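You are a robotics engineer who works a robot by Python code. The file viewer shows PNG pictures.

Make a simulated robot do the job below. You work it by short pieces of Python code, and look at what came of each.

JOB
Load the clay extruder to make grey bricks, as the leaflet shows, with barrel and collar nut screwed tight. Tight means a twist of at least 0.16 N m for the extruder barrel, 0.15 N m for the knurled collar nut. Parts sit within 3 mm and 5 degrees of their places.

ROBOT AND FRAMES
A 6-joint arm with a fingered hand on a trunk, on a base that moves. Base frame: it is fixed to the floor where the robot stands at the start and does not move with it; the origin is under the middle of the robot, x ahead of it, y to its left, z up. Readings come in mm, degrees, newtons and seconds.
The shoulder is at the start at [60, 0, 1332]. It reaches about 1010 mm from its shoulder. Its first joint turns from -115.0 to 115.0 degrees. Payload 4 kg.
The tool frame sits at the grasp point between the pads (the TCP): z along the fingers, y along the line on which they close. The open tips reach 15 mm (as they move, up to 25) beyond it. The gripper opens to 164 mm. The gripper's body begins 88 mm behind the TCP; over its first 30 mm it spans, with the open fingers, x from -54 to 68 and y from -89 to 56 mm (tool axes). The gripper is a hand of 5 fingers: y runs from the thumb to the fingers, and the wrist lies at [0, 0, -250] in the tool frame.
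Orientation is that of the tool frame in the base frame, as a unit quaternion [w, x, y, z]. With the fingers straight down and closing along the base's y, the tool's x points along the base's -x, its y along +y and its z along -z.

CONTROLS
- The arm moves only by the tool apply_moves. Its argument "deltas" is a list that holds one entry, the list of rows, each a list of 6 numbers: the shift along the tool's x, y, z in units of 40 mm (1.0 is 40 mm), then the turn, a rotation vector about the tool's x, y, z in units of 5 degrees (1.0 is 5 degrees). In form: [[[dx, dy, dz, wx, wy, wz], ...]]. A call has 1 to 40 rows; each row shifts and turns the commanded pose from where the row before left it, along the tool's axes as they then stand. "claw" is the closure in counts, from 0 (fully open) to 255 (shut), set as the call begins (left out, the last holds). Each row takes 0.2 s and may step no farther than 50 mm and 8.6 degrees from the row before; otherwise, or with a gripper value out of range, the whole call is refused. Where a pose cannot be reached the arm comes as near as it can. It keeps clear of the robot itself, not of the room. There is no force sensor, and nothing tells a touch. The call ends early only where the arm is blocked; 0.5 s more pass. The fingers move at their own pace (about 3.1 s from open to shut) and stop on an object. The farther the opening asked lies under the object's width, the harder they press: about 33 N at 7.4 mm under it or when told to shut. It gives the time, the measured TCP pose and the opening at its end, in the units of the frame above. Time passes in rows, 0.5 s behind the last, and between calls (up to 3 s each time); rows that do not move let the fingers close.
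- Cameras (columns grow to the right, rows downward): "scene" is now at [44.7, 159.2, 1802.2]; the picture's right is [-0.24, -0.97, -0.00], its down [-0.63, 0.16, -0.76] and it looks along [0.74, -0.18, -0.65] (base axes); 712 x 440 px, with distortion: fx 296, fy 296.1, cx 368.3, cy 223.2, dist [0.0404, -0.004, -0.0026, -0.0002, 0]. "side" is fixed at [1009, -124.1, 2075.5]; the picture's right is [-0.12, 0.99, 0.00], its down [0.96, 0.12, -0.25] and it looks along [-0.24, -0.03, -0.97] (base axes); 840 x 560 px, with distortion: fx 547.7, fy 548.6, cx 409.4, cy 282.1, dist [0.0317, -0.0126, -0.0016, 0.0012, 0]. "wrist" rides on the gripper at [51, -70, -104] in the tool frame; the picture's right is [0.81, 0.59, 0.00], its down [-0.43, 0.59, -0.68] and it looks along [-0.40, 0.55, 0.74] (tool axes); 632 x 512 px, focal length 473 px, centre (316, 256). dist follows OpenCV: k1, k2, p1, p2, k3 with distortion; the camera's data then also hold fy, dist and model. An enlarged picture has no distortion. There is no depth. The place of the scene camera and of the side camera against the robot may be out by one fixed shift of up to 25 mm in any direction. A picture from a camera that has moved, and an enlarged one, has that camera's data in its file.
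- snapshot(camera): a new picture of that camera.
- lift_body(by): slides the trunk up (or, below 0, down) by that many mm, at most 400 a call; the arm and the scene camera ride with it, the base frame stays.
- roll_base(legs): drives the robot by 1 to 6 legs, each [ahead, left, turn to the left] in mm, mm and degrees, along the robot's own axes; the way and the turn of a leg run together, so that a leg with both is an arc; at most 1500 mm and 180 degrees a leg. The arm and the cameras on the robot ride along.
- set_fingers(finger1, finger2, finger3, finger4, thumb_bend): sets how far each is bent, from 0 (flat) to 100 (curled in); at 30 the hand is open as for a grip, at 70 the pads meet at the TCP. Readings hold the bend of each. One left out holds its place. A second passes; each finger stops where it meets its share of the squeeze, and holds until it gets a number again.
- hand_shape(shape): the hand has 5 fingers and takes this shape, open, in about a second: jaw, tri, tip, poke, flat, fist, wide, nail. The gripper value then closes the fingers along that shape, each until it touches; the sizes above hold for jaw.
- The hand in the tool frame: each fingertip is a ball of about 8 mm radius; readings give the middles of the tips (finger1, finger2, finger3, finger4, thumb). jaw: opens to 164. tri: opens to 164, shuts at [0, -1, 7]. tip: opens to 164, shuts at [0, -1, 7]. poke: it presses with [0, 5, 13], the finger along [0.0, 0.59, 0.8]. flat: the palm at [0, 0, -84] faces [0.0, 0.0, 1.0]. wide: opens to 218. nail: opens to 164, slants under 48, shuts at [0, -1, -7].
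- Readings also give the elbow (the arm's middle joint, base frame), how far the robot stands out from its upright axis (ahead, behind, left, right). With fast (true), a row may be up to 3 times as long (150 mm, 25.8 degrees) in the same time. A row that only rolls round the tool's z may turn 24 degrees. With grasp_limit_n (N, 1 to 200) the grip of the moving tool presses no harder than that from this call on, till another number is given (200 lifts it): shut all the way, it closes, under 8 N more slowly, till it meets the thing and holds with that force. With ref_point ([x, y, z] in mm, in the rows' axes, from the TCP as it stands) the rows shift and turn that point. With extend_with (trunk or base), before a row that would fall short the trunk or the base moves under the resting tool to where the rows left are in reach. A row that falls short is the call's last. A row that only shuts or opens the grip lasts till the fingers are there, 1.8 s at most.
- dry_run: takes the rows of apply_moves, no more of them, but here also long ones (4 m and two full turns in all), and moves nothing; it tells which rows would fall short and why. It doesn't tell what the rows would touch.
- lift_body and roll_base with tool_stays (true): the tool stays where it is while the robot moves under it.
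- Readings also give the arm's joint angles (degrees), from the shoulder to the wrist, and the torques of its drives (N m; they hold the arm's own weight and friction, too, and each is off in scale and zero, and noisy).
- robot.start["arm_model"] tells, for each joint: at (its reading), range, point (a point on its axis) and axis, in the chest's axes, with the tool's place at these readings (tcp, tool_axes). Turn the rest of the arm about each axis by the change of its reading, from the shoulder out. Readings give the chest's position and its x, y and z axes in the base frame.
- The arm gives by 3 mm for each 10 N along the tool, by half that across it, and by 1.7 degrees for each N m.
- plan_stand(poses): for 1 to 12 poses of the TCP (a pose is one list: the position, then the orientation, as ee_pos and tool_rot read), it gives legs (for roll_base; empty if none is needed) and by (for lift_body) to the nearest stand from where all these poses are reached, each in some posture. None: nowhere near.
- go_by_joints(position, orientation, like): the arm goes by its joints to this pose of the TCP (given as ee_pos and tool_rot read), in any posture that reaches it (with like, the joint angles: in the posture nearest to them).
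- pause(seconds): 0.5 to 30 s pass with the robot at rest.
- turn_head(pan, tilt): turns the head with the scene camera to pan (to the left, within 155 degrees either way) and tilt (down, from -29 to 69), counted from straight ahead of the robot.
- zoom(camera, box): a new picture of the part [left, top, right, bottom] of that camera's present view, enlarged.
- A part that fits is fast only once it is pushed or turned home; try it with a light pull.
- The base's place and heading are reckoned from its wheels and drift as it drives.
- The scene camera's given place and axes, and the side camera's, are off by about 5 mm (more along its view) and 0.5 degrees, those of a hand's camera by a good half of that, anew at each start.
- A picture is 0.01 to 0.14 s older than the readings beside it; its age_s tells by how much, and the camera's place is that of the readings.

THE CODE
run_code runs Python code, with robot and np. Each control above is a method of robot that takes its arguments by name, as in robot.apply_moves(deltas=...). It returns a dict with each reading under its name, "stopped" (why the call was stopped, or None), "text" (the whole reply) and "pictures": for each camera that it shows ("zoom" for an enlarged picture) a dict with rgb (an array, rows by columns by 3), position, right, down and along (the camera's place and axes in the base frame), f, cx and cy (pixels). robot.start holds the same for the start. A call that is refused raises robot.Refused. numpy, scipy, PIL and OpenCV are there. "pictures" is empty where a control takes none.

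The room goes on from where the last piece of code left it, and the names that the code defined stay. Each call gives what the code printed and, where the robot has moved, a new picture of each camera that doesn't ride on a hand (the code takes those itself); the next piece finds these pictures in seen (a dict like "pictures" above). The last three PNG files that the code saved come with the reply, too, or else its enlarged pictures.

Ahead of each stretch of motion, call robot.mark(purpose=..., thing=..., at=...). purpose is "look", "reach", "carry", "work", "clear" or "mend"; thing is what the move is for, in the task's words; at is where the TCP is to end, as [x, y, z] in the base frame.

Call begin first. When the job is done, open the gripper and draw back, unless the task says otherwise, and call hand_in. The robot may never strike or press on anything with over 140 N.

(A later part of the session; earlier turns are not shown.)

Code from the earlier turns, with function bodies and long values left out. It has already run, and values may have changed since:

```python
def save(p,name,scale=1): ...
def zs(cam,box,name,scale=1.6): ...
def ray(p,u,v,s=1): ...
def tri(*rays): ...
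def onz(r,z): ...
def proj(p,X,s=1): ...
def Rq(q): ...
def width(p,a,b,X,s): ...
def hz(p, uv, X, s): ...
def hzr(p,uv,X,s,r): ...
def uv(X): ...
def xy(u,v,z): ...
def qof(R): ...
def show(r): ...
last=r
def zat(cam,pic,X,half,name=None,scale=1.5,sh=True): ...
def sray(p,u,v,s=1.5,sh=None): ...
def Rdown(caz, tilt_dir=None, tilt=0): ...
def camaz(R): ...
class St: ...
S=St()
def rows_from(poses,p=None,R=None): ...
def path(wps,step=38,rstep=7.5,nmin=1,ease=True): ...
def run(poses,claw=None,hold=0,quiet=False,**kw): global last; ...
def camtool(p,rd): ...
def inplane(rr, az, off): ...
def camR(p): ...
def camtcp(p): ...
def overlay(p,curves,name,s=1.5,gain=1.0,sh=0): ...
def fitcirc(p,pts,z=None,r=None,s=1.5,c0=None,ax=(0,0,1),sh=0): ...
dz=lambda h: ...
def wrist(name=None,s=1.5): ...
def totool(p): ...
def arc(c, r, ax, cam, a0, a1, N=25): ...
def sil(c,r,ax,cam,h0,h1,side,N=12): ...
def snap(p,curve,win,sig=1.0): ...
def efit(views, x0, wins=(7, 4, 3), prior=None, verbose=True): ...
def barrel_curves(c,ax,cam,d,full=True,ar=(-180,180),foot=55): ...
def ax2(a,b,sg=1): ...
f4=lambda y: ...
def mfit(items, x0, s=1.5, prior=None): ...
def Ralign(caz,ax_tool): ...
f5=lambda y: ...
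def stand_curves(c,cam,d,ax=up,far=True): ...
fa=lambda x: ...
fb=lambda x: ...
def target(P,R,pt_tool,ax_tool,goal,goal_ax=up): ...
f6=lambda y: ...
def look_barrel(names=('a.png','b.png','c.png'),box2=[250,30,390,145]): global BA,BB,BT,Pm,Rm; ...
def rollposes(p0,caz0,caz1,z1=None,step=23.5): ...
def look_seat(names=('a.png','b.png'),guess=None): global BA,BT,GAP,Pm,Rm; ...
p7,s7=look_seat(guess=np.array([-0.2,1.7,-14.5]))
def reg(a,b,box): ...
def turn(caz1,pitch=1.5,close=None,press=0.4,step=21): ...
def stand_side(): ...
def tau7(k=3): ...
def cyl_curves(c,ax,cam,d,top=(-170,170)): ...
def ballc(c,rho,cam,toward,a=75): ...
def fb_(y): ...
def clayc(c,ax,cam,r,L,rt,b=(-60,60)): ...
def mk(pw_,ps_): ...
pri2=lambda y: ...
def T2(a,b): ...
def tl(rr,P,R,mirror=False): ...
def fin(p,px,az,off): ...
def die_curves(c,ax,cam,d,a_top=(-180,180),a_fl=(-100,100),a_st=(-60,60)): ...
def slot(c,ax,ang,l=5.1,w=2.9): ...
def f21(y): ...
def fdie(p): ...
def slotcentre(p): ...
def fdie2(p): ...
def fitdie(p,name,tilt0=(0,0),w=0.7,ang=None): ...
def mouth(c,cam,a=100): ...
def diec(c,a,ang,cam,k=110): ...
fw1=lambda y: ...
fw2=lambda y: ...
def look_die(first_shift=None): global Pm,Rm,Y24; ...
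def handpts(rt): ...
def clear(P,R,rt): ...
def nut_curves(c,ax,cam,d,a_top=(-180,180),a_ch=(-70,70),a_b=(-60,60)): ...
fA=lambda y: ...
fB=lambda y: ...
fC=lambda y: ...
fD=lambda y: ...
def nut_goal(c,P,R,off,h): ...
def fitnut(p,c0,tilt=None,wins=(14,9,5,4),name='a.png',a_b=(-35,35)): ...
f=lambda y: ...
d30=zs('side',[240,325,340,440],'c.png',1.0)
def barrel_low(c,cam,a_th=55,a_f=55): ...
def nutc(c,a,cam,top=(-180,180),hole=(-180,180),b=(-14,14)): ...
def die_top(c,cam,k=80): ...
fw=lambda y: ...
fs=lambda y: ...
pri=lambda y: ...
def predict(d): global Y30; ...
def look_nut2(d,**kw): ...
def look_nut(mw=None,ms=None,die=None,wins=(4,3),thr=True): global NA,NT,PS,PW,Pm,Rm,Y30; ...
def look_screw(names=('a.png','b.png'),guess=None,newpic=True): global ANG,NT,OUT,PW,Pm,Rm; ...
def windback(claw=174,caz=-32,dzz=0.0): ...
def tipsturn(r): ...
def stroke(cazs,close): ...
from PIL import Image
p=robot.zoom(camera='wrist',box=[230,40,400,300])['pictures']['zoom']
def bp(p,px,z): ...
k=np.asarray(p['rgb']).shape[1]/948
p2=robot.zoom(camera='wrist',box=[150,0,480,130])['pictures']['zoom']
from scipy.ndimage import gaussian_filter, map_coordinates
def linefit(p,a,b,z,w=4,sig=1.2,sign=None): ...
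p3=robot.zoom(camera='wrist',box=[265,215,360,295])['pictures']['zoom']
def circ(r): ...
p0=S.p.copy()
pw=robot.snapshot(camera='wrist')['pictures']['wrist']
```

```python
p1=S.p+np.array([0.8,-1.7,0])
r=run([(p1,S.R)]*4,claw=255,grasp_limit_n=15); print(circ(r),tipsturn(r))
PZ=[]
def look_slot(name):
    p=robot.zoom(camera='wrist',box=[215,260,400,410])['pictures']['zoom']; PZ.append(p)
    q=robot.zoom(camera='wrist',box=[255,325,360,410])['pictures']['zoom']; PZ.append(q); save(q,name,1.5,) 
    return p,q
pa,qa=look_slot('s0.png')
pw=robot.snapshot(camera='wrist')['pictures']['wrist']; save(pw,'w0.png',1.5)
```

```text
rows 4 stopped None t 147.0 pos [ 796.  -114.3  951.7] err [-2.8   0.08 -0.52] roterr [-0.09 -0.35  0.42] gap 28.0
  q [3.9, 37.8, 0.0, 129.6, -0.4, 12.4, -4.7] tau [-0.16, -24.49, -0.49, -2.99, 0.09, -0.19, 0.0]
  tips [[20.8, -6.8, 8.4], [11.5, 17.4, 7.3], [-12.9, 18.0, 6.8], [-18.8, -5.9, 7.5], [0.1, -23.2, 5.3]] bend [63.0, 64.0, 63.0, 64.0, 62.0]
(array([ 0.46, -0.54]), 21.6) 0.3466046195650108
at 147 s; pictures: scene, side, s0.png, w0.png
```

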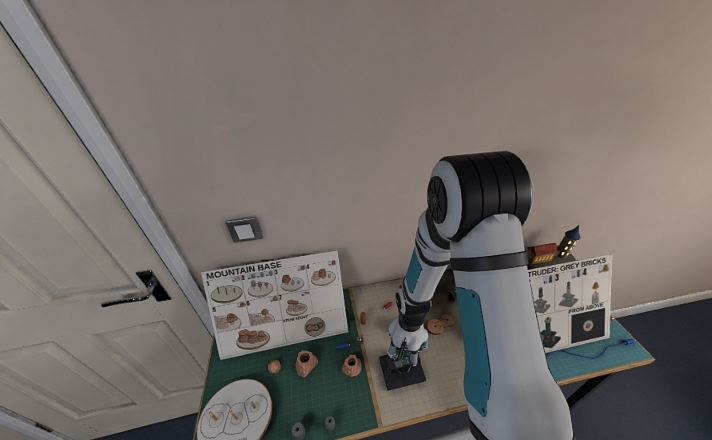

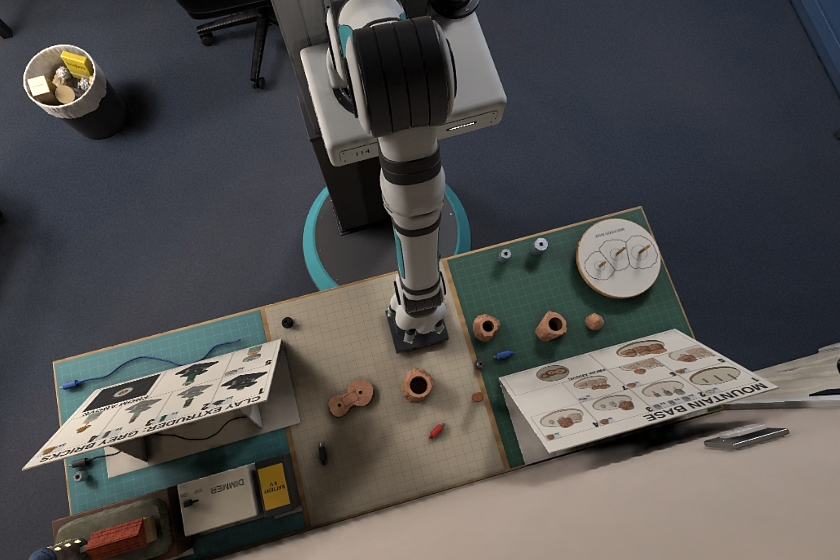

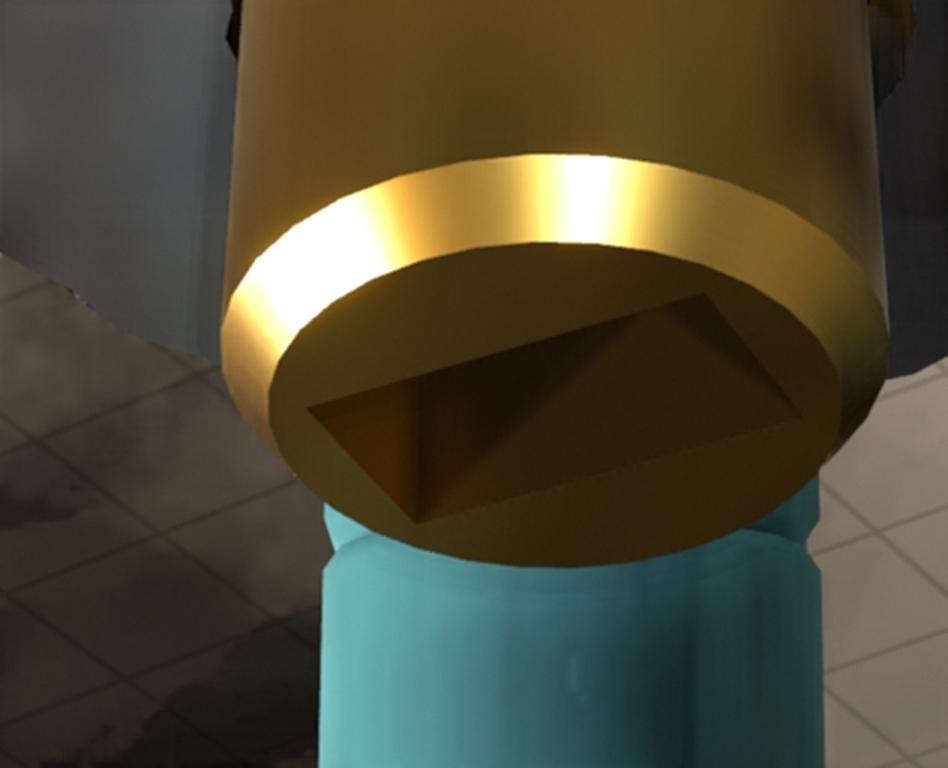

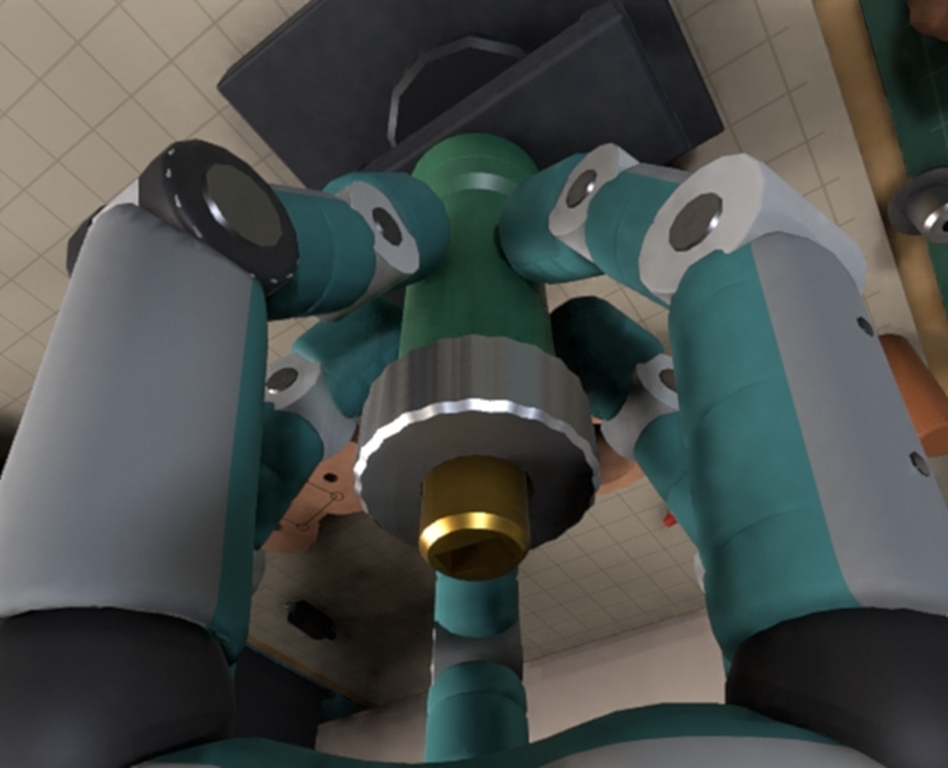

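```python
def slotang(q,corners,k=1.5,z=996):
    P=np.array([bp(q,np.array(c)/k,z) for c in corners]); out=[]
    for i,off in ((0,0),(1,90),(2,0),(3,90)):
        d=P[(i+1)%4]-P[i]; out.append((np.degrees(np.arctan2(d[1],d[0]))+off)%180)
    return np.round(out,1),P.mean(0)
print(slotang(qa,[(306,408),(706,293),(802,416),(416,524)]))
r=run(rollposes(S.p.copy(),S.caz,S.caz+10,step=3.4)); S.caz+=10
print(circ(r),'tips',tipsturn(r),'meas caz',camaz(Rq(r['tool_rot'])))
pb,qb=look_slot('s1.png')
s=robot.zoom(camera='scene',box=[379,335,429,366])['pictures']['zoom']; save(s,'b.png',1.2)
print('   mat',reg(s7,s,(0,250,120,380)),'stand',reg(s7,s,(0,430,210,660)))
```

```text
(array([104.8, 104.1, 105.1, 104.9]), array([ 794.97, -112.58,  996.  ]))
rows 3 stopped None t 148.1 pos [ 795.9 -113.2  949.4] err [-2.9   1.18 -2.82] roterr [-0.26  0.01 -0.03] gap 27.7
  q [3.8, 37.9, 0.0, 129.3, -0.7, 12.7, -14.0] tau [0.8, -24.44, -0.38, -2.36, -0.11, -0.04, -0.18]
  tips [[20.0, -5.4, 6.8], [9.7, 16.0, 5.2], [-11.9, 14.2, 5.7], [-18.0, -6.7, 6.3], [0.1, -21.0, 6.5]] bend [64.0, 65.0, 66.0, 65.0, 63.0]
(array([ 0.69, -1.26]), 19.68) tips 2.863452389816689 meas caz 177.97453476263354
   mat (array([0.94, 0.16], dtype=float32), 0.995) stand (array([1.05, 0.07], dtype=float32), 0.996)
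at 148 s; pictures: scene, side, s1.png, b.png
```

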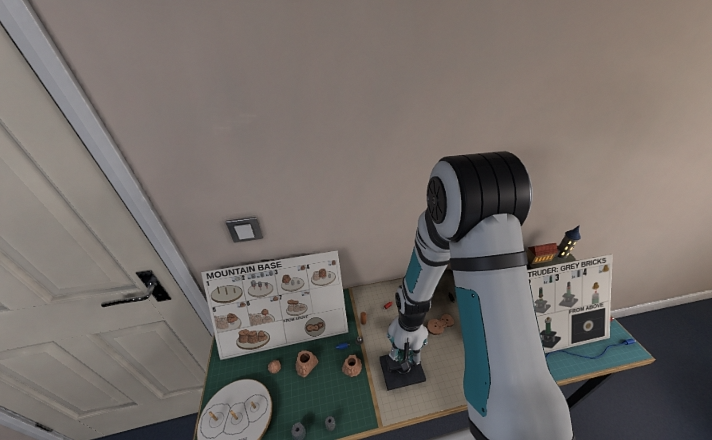

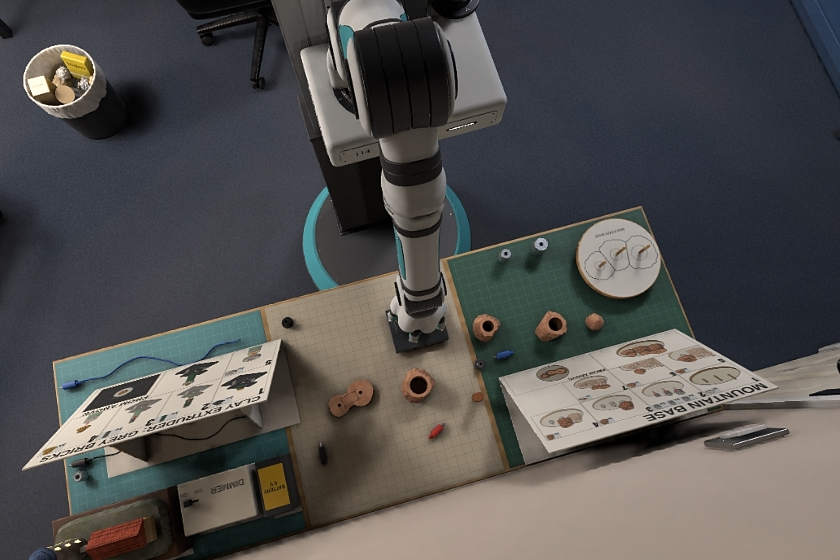

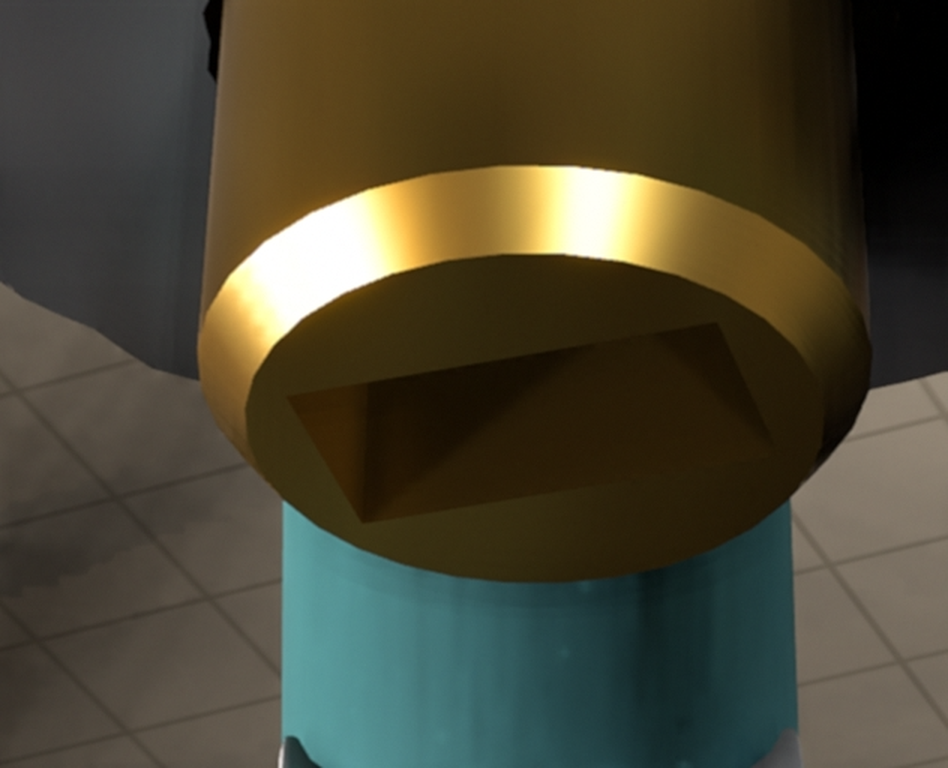

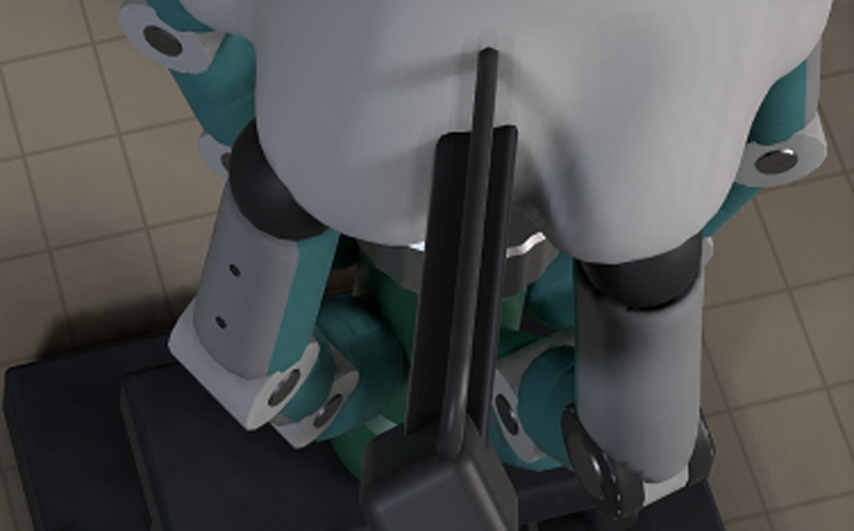

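```python
print(slotang(qb,[(287,397),(717,323),(776,446),(364,523)]))
```

```text
(array([104.8, 105.2, 106.8, 105.2]), array([ 795.34, -111.77,  996.  ]))
at 148 s; pictures: none, as the robot has not moved
```

```python
r=run(rollposes(S.p.copy(),S.caz,S.caz+9,step=2.3),claw=255,grasp_limit_n=20); S.caz+=9
print(circ(r),'tips',tipsturn(r),'meas caz',camaz(Rq(r['tool_rot'])))
pc,qc=look_slot('s1.png')
s=robot.zoom(camera='scene',box=[379,335,429,366])['pictures']['zoom']; save(s,'b.png',1.2)
print('   mat',reg(s7,s,(0,250,120,380)),'stand',reg(s7,s,(0,430,210,660)))
```

```text
rows 4 stopped None t 149.4 pos [ 795.6 -113.5  949.3] err [-3.2   0.88 -2.92] roterr [ 0.12 -0.3  -0.36] gap 28.1
  q [4.1, 37.8, 0.0, 129.7, 0.7, 12.1, -24.3] tau [1.37, -25.91, -0.56, -1.81, -0.27, 0.19, -0.5]
  tips [[20.2, -4.3, 5.7], [9.0, 16.3, 5.2], [-12.2, 13.3, 5.5], [-16.9, -6.6, 5.4], [0.9, -20.3, 4.5]] bend [64.0, 65.0, 66.0, 65.0, 63.0]
(array([ 1.18, -0.98]), 19.22) tips 5.095668282185232 meas caz -173.36124017454085
   mat (array([2.12, 0.34], dtype=float32), 0.949) stand (array([2.39, 0.4 ], dtype=float32), 0.99)
at 149 s; pictures: scene, side, s1.png, b.png
```

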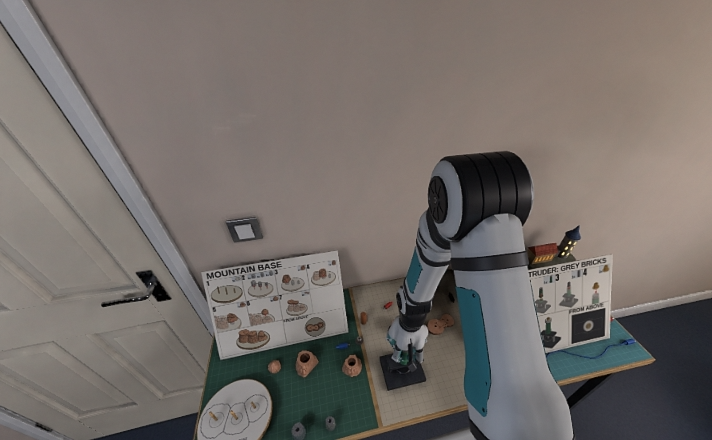

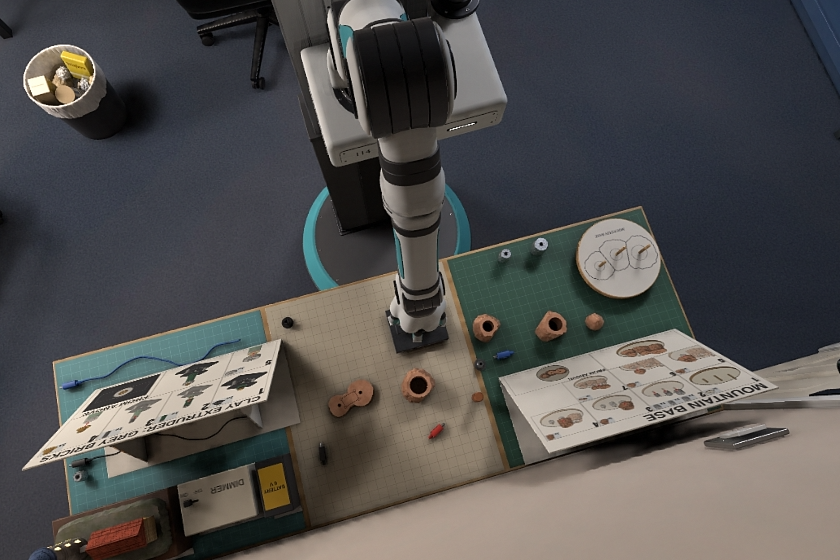

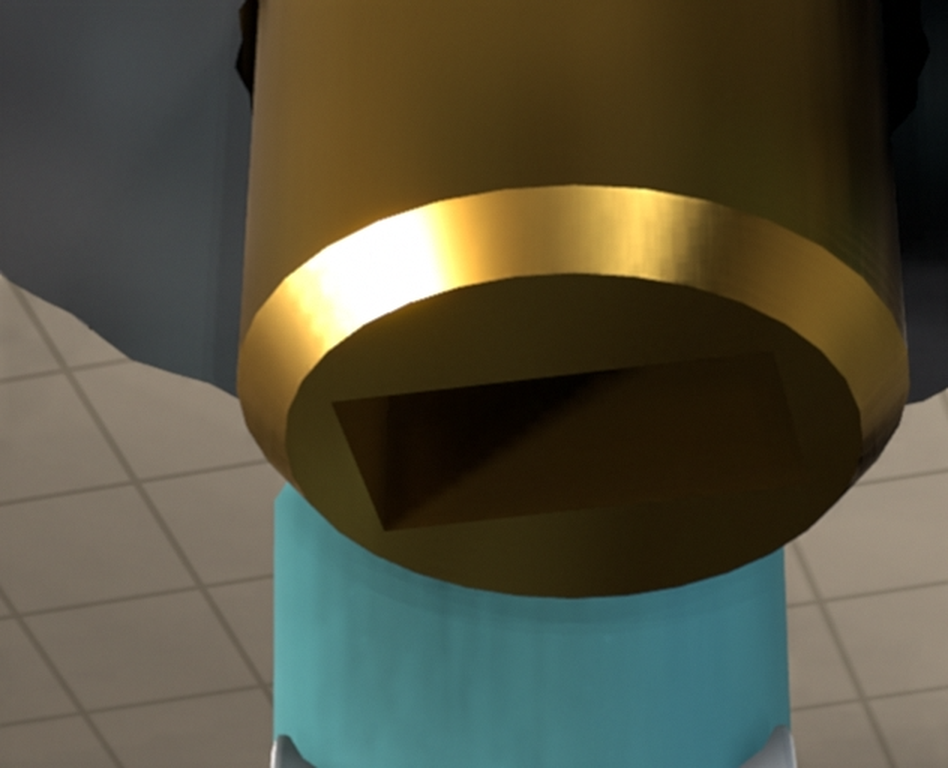

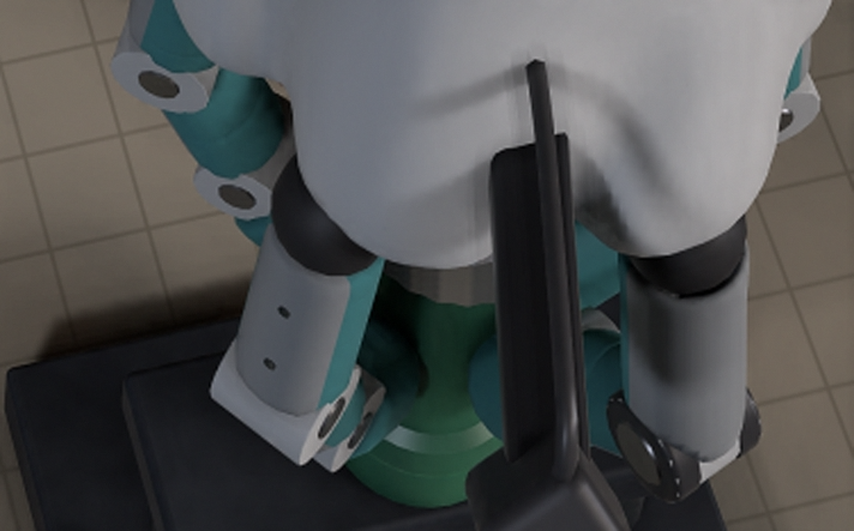

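```python
print(slotang(qc,[(332,403),(773,351),(808,476),(385,531)]))
print(linefit(qc,np.array((345,401.5))/1.5,np.array((760,352.5))/1.5,996,w=2))
print(linefit(qb,np.array((300,395))/1.5,np.array((705,325))/1.5,996,w=2))
print(linefit(qa,np.array((320,404))/1.5,np.array((695,296))/1.5,996,w=2))
g=np.asarray(qc['rgb']).astype(float); Image.fromarray(np.uint8(np.clip((g/255)**.6*330,0,255))).resize((948,768),Image.LANCZOS).save('s1.png')
```

```text
(array([108.1, 107.9, 109.7, 108.1]), array([ 795.65, -111.65,  996.  ]))
(np.float64(108.0), array([ 8.2, -1.1, -0.7]))
(np.float64(104.8), array([ 6.3, -1.2, -1.1]))
(np.float64(105.0), array([ 8.5, -0.7, -1.1]))
at 149 s; pictures: s1.png
```

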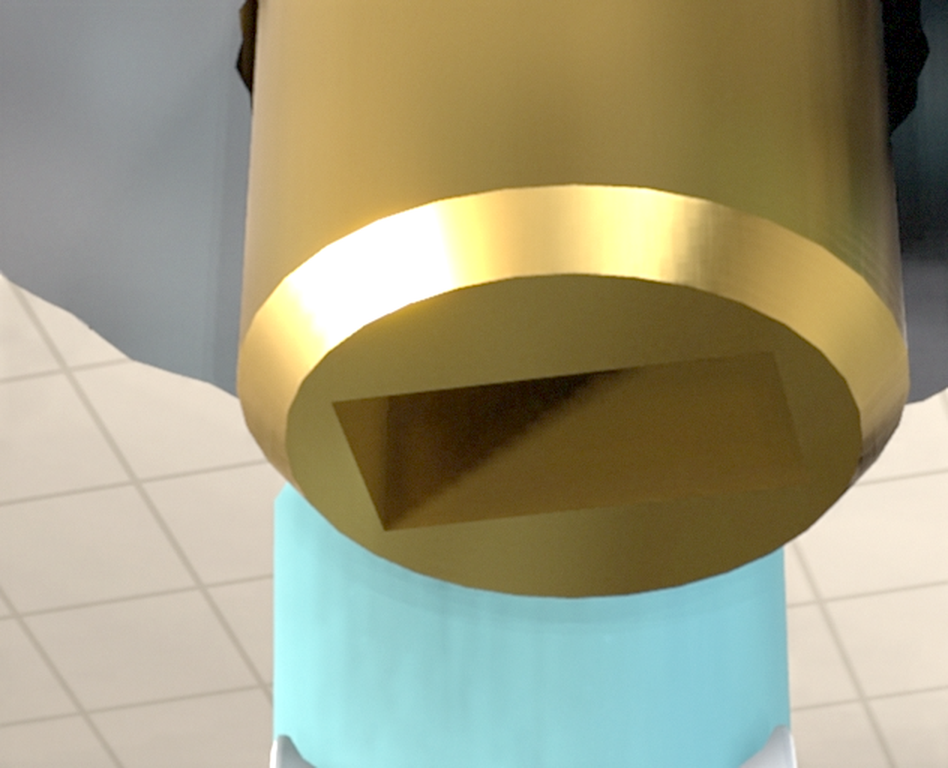

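```python
r=run(rollposes(S.p.copy(),S.caz,S.caz+3.5,step=1.8)); S.caz+=3.5
print(circ(r),'tips',tipsturn(r),'meas caz',camaz(Rq(r['tool_rot'])))
pd_,qd=look_slot('s1.png')
g=np.asarray(qd['rgb']).astype(float); Image.fromarray(np.uint8(np.clip((g/255)**.6*330,0,255))).resize((948,768),Image.LANCZOS).save('s1.png')
s=robot.zoom(camera='scene',box=[379,335,429,366])['pictures']['zoom']
print('   mat',reg(s7,s,(0,250,120,380)),'stand',reg(s7,s,(0,430,210,660)))
```

```text
rows 2 stopped None t 150.3 pos [ 796.8 -115.2  949.6] err [-2.   -0.82 -2.62] roterr [ 0.28 -0.23 -0.37] gap 28.0
  q [4.2, 37.7, 0.0, 129.8, 1.2, 12.0, -28.5] tau [0.92, -25.17, -0.52, -0.62, -0.03, 0.88, -0.31]
  tips [[18.9, -10.0, 7.4], [11.7, 14.2, 6.4], [-9.1, 14.6, 6.2], [-17.7, -2.9, 4.7], [0.9, -20.3, 4.5]] bend [64.0, 65.0, 66.0, 66.0, 63.0]
(array([ 1.42, -1.51]), 19.08) tips -4.718369037917182 meas caz -169.8708751196382
   mat (array([1.06, 1.29], dtype=float32), 0.963) stand (array([1.18, 1.52], dtype=float32), 0.997)
at 150 s; pictures: scene, side, s1.png
```

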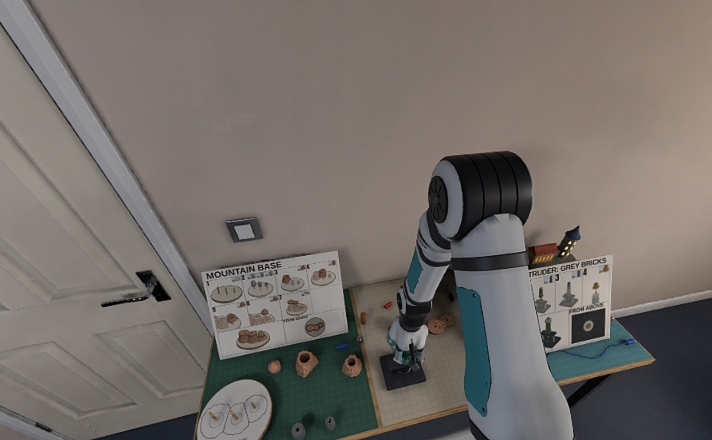

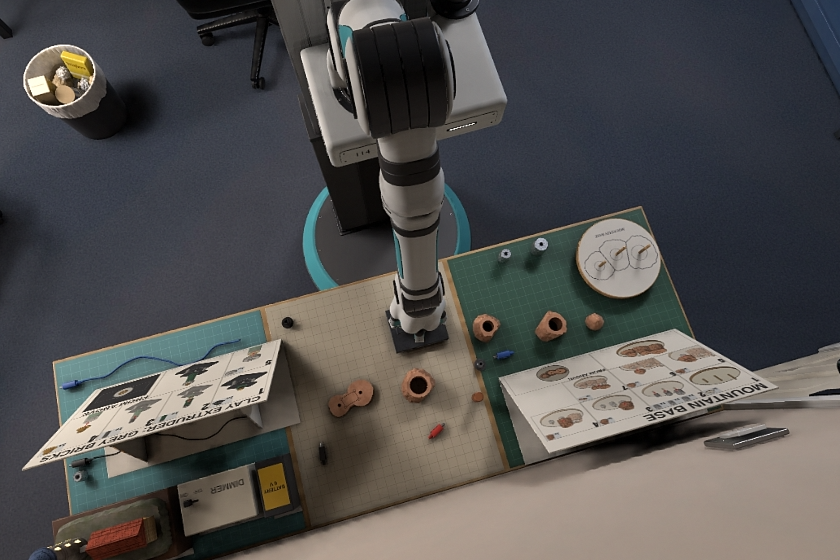

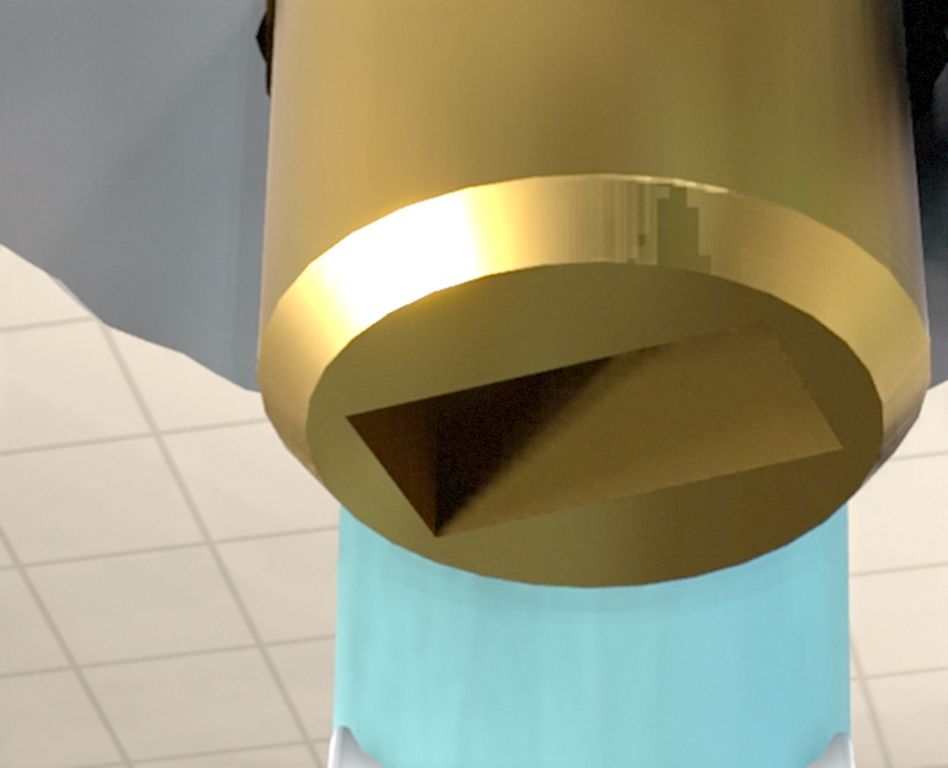

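```python
print(slotang(qd,[(345,416),(768,321),(843,449),(437,536)]))
print(linefit(qd,np.array((355,414))/1.5,np.array((640,350))/1.5,996,w=2))
pw=robot.snapshot(camera='wrist')['pictures']['wrist']; save(pw,'w0.png',1.5)
```

```text
(array([121.3, 120.8, 121.2, 122. ]), array([ 795.9 , -112.24,  996.  ]))
(np.float64(121.7), array([10.7, -0.4, -1.2]))
at 150 s; pictures: w0.png
```

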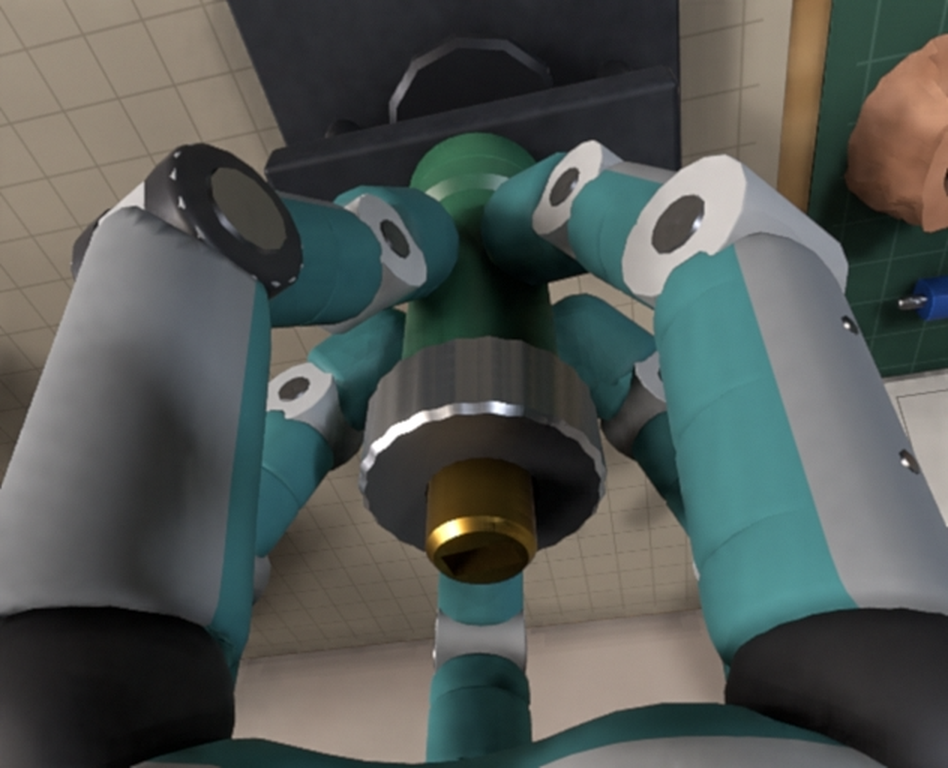

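```python
def cw(d,step=3.6):
    global qq
    r=run(rollposes(S.p.copy(),S.caz,S.caz-d,step=step)); S.caz-=d
    print(circ(r),'tips',tipsturn(r),'meas caz',camaz(Rq(r['tool_rot'])))
    _,qq=look_slot('s1.png')
    g=np.asarray(qq['rgb']).astype(float); Image.fromarray(np.uint8(np.clip((g/255)**.6*330,0,255))).resize((948,768),Image.LANCZOS).save('s1.png')
    s=robot.zoom(camera='scene',box=[379,335,429,366])['pictures']['zoom']
    print('   mat',reg(s7,s,(0,250,120,380)),'stand',reg(s7,s,(0,430,210,660)))
    return r
robot.mark(purpose='mend',thing='extruder barrel (tighten it till the die slot lines up)',at=[795.5,-113.5,950.0])
r=cw(14)
```

```text
rows 4 stopped None t 151.6 pos [ 795.2 -113.1  948.9] err [-3.6   1.28 -3.32] roterr [ 0.15 -0.21  0.35] gap 27.5
  q [3.9, 37.8, 0.0, 129.7, 0.3, 12.2, -14.1] tau [1.91, -24.38, -0.44, -0.96, -0.03, 0.54, 0.16]
  tips [[15.9, -11.3, 5.5], [11.7, 13.2, 5.9], [-9.4, 16.0, 6.6], [-19.5, -5.8, 5.8], [0.9, -20.3, 4.5]] bend [65.0, 65.0, 65.0, 65.0, 63.0]
(array([-0.76, -1.28]), 19.25) tips -5.483312463006479 meas caz 176.84903557115507
   mat (array([2.87, 0.23], dtype=float32), 0.974) stand (array([3.17, 0.2 ], dtype=float32), 0.995)
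at 152 s; pictures: scene, side, s1.png
```

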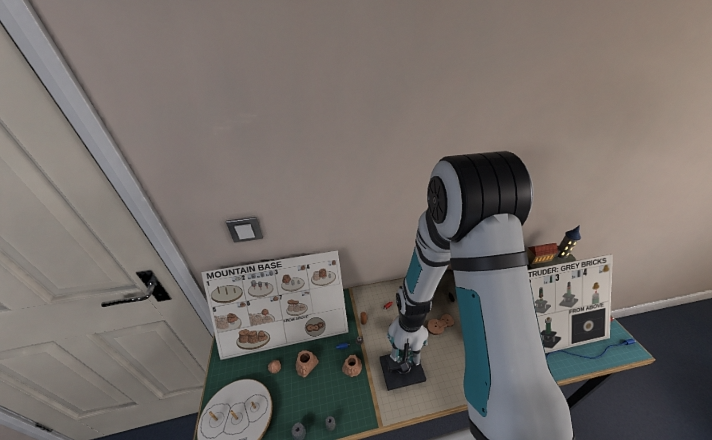

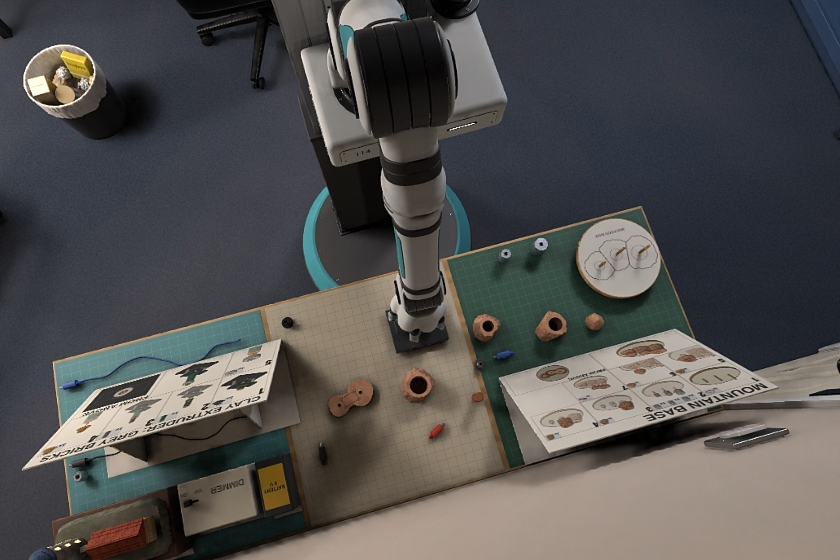

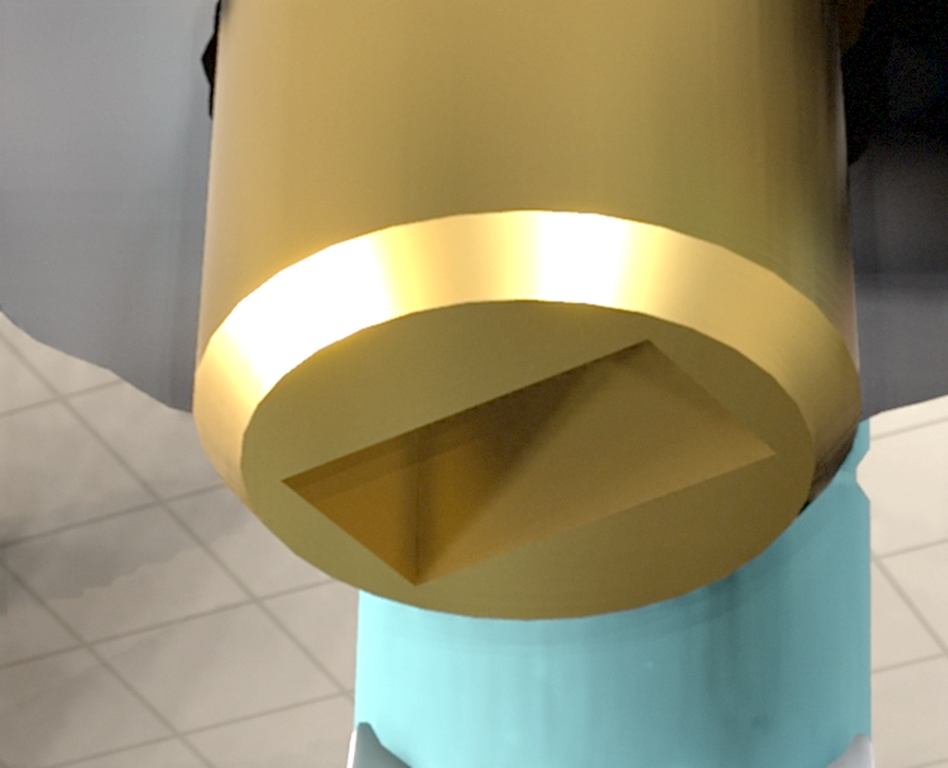

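```python
print(slotang(qq,[(281,481),(648,340),(776,455),(416,586)]))
```

```text
(array([120.9, 120.5, 120.6, 121. ]), array([ 796.22, -113.29,  996.  ]))
at 152 s; pictures: none, as the robot has not moved
```

```python
r=cw(13.5,step=3.4)
```

```text
rows 4 stopped None t 152.9 pos [ 797.9 -117.3  950.9] err [-0.9  -2.92 -1.32] roterr [-0.25  0.04  0.62] gap 27.2
  q [4.2, 37.8, 0.0, 129.3, -0.9, 12.9, 0.1] tau [-2.45, -23.13, -0.48, -0.22, 0.64, 0.81, 0.29]
  tips [[9.0, 11.6, -1.8], [-1.4, 13.7, 1.9], [-9.7, 9.2, 3.8], [-15.8, -8.7, 6.2], [0.0, -24.4, 6.3]] bend [74.0, 71.0, 69.0, 66.0, 62.0]
(array([ 2.33, -5.42]), 18.85) tips 26.676458889087705 meas caz 163.62098605427485
   mat (array([-4.39,  2.51], dtype=float32), 0.848) stand (array([20.43, -3.03], dtype=float32), 0.923)
at 153 s; pictures: scene, side, s1.png
```

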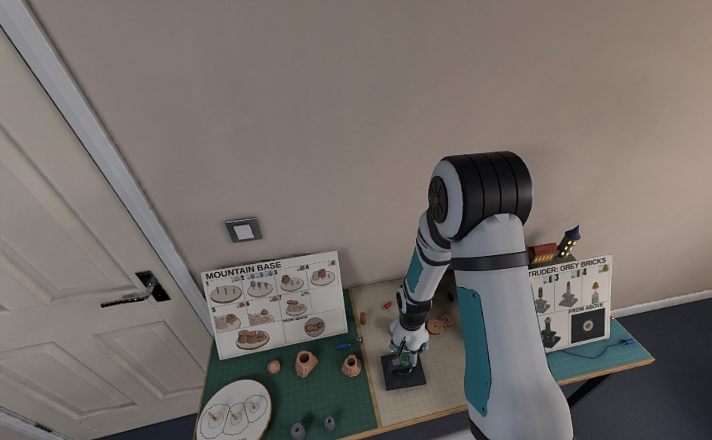

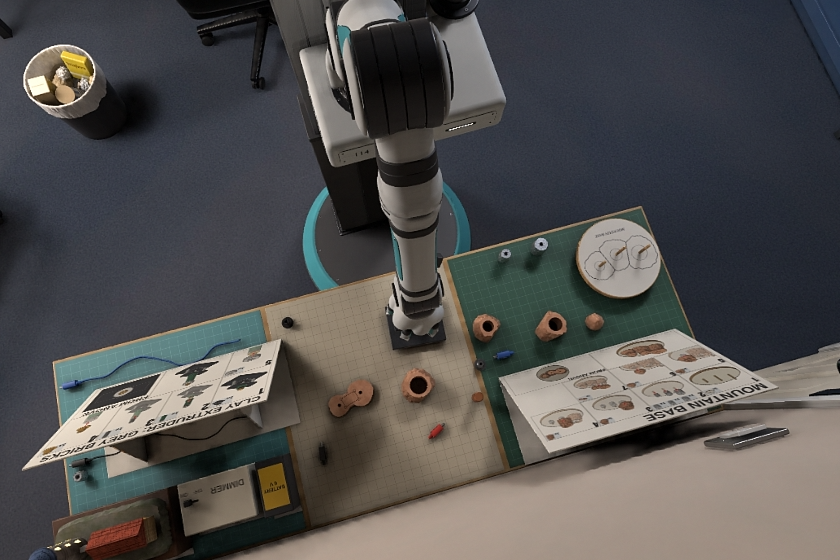

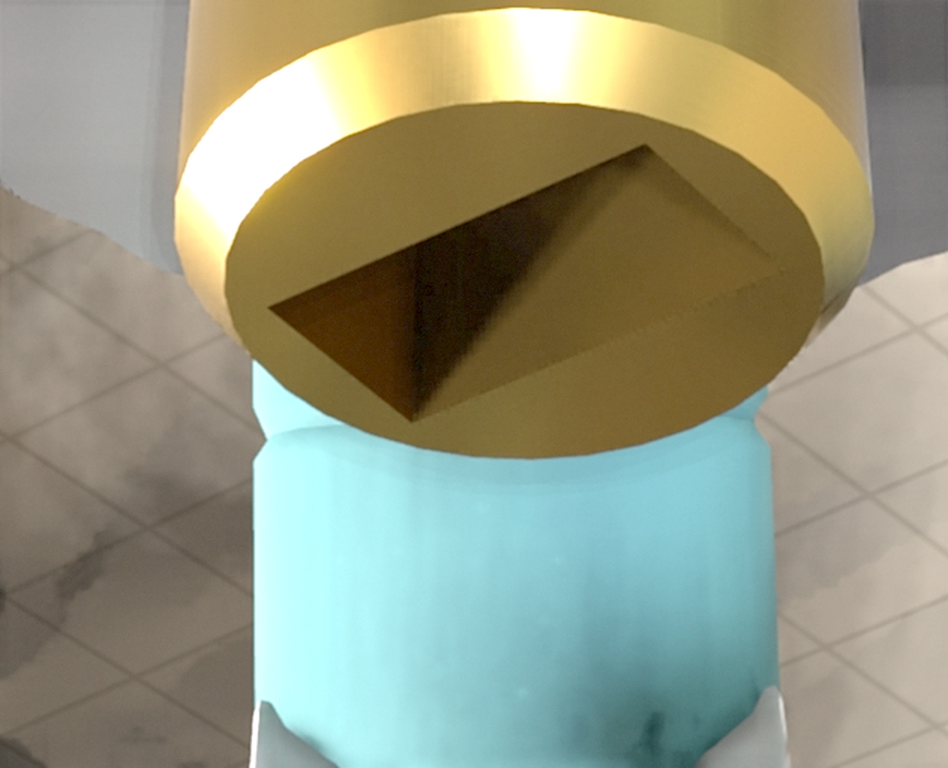

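```python
print(slotang(qq,[(268,307),(646,144),(784,268),(413,421)]))
pw=robot.snapshot(camera='wrist')['pictures']['wrist']; save(pw,'w0.png',1.5)
s=robot.zoom(camera='scene',box=[370,335,440,398])['pictures']['zoom']; save(s,'b.png',1.8)
sd=robot.zoom(camera='side',box=[375,290,460,360])['pictures']['zoom']; save(sd,'c.png',1.5)
```

```text
(array([109.1, 108.7, 109.2, 108.9]), array([ 793.46, -115.61,  996.  ]))
at 153 s; pictures: w0.png, b.png, c.png
```

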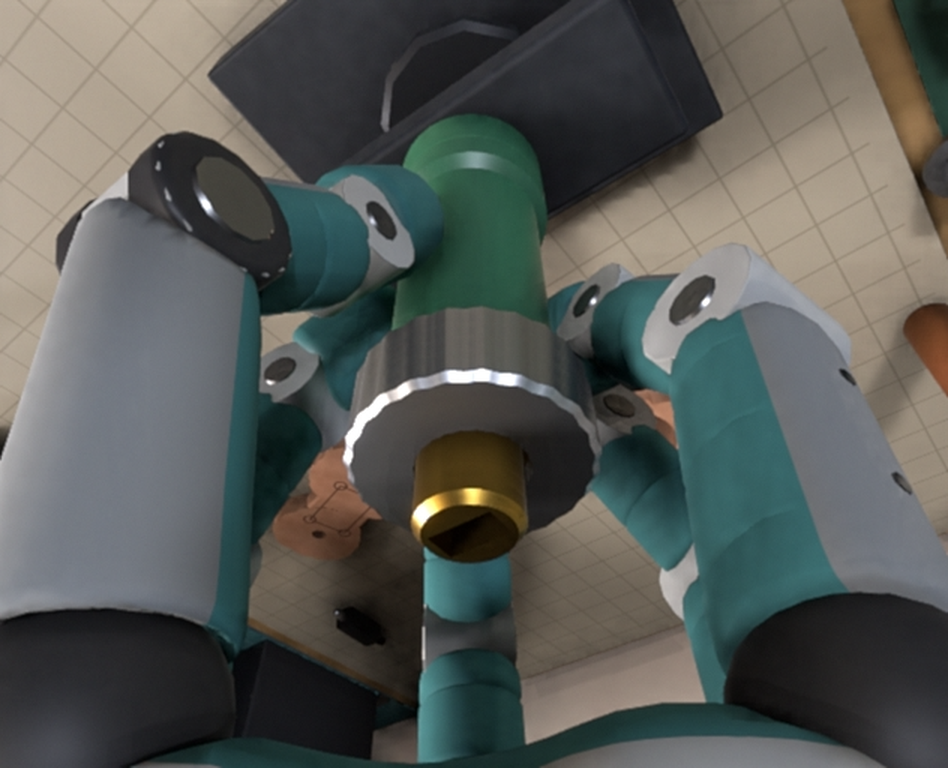

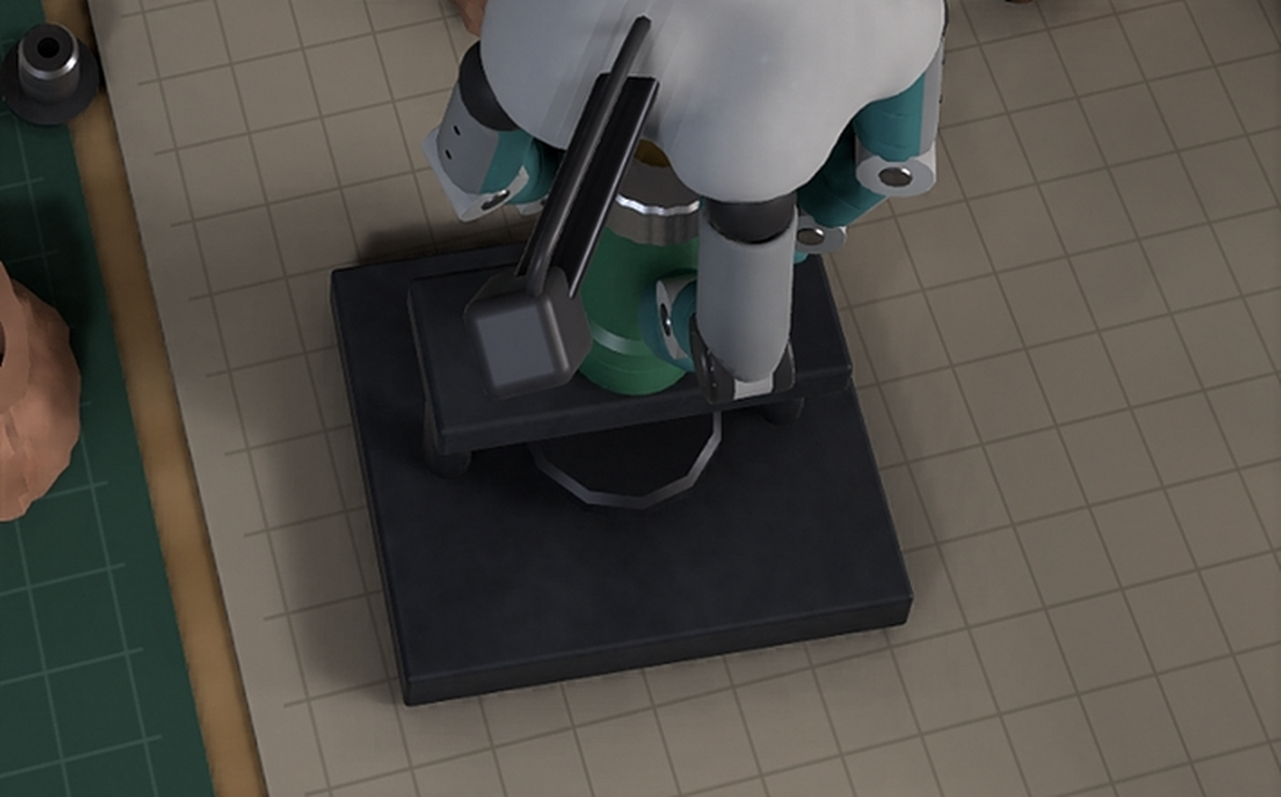

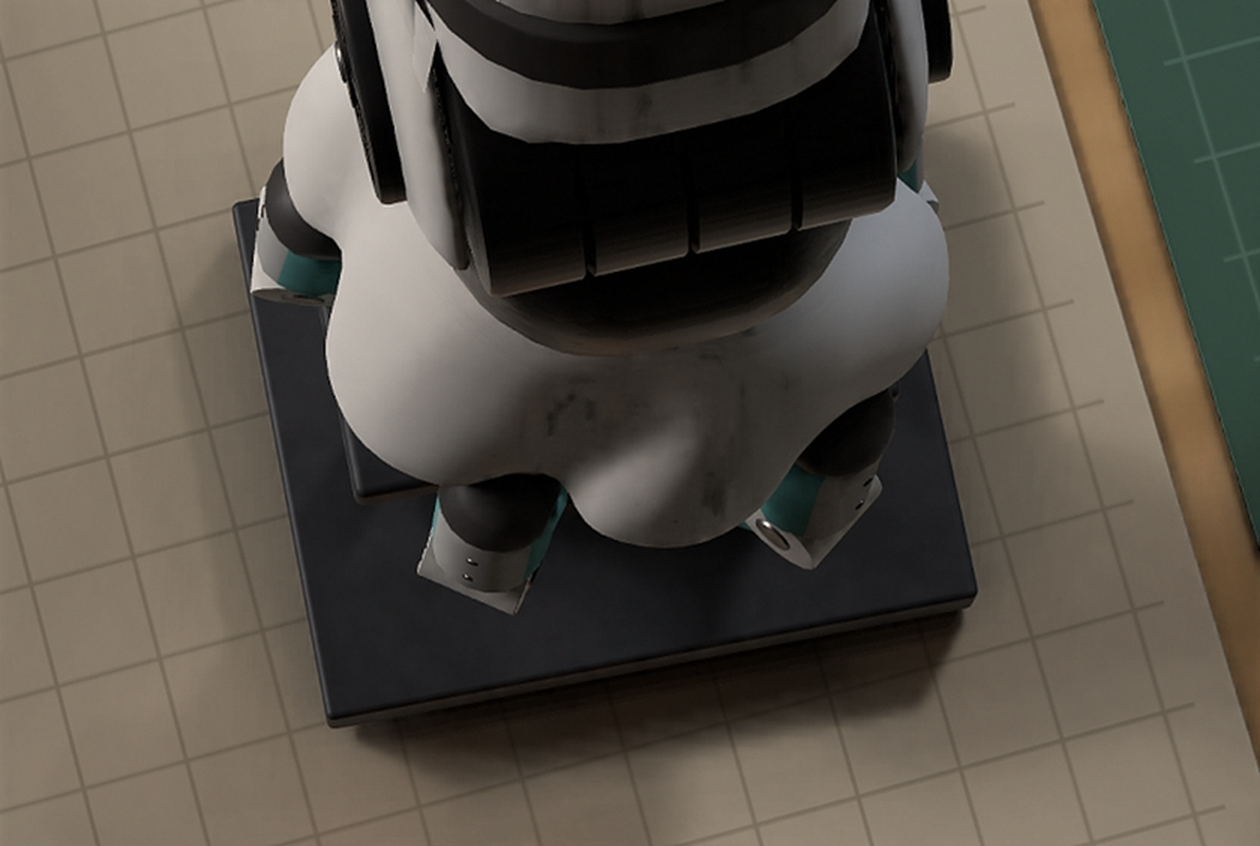

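```python
for nm,a,b in (('base left',(215,84),(295,175)),('base top',(228,57),(282,7)),('base right',(680,10),(717,105)),('base far',(565,207),(712,122)),('bridge end',(640,10),(685,120))):
    print(nm,linefit(pw,np.array(a)/1.5,np.array(b)/1.5,850,w=3,sig=.9))
print('side')
for nm,a,b in (('left',(262,330),(325,705)),('front',(350,725),(960,606)),('right',(935,380),(975,585))):
    print(nm,linefit(sd,np.array(a)/1.5,np.array(b)/1.5,845,w=3))
print('scene')
for nm,a,b in (('left',(334,310),(402,690)),('front',(420,703),(895,626)),('right',(860,410),(910,590))):
    print(nm,linefit(s,np.array(a)/1.8,np.array(b)/1.8,845,w=3))
# mat lines in the side picture
print('mat',linefit(sd,np.array((940,765))/1.5,np.array((1190,704))/1.5,830,w=2))
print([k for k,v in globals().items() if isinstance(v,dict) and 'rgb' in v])
```

```text
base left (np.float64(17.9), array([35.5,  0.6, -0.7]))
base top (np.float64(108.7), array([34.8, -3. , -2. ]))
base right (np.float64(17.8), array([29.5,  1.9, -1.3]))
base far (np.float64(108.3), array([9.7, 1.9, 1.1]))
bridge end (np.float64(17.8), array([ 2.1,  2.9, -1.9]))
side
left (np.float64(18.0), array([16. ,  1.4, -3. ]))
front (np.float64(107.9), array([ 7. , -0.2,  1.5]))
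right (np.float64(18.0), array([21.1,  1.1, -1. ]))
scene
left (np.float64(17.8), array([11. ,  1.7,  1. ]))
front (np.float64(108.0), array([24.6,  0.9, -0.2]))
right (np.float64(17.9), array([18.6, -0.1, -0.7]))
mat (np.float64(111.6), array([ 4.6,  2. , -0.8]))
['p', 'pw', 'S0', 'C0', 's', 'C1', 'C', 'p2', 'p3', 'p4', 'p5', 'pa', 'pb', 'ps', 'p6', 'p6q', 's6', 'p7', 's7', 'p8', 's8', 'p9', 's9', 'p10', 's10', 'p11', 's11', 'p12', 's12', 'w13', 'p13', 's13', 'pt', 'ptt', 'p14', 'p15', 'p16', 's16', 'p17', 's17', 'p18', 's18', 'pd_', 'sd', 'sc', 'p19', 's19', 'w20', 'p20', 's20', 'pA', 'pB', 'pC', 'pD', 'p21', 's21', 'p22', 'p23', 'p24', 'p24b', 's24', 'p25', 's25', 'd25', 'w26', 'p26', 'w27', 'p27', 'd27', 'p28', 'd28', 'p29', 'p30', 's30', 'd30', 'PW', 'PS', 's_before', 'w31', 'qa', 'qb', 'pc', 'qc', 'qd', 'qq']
at 153 s; pictures: none, as the robot has not moved
```

```python
save(d30,'d.png',1.5); save(sd,'c.png',1.5)
print(d30['f'],d30['cx'],d30['cy'],sd['f'],sd['cx'],sd['cy'])
print(last['ee_pos'],last['joint torques'])
```

```text
2695.8 1006.7 -210.8 4422.0 354.4 -63.6
[797.9, -117.3, 950.9] [-2.45, -23.13, -0.48, -0.22, 0.64, 0.81, 0.29]
at 153 s; pictures: d.png, c.png
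```

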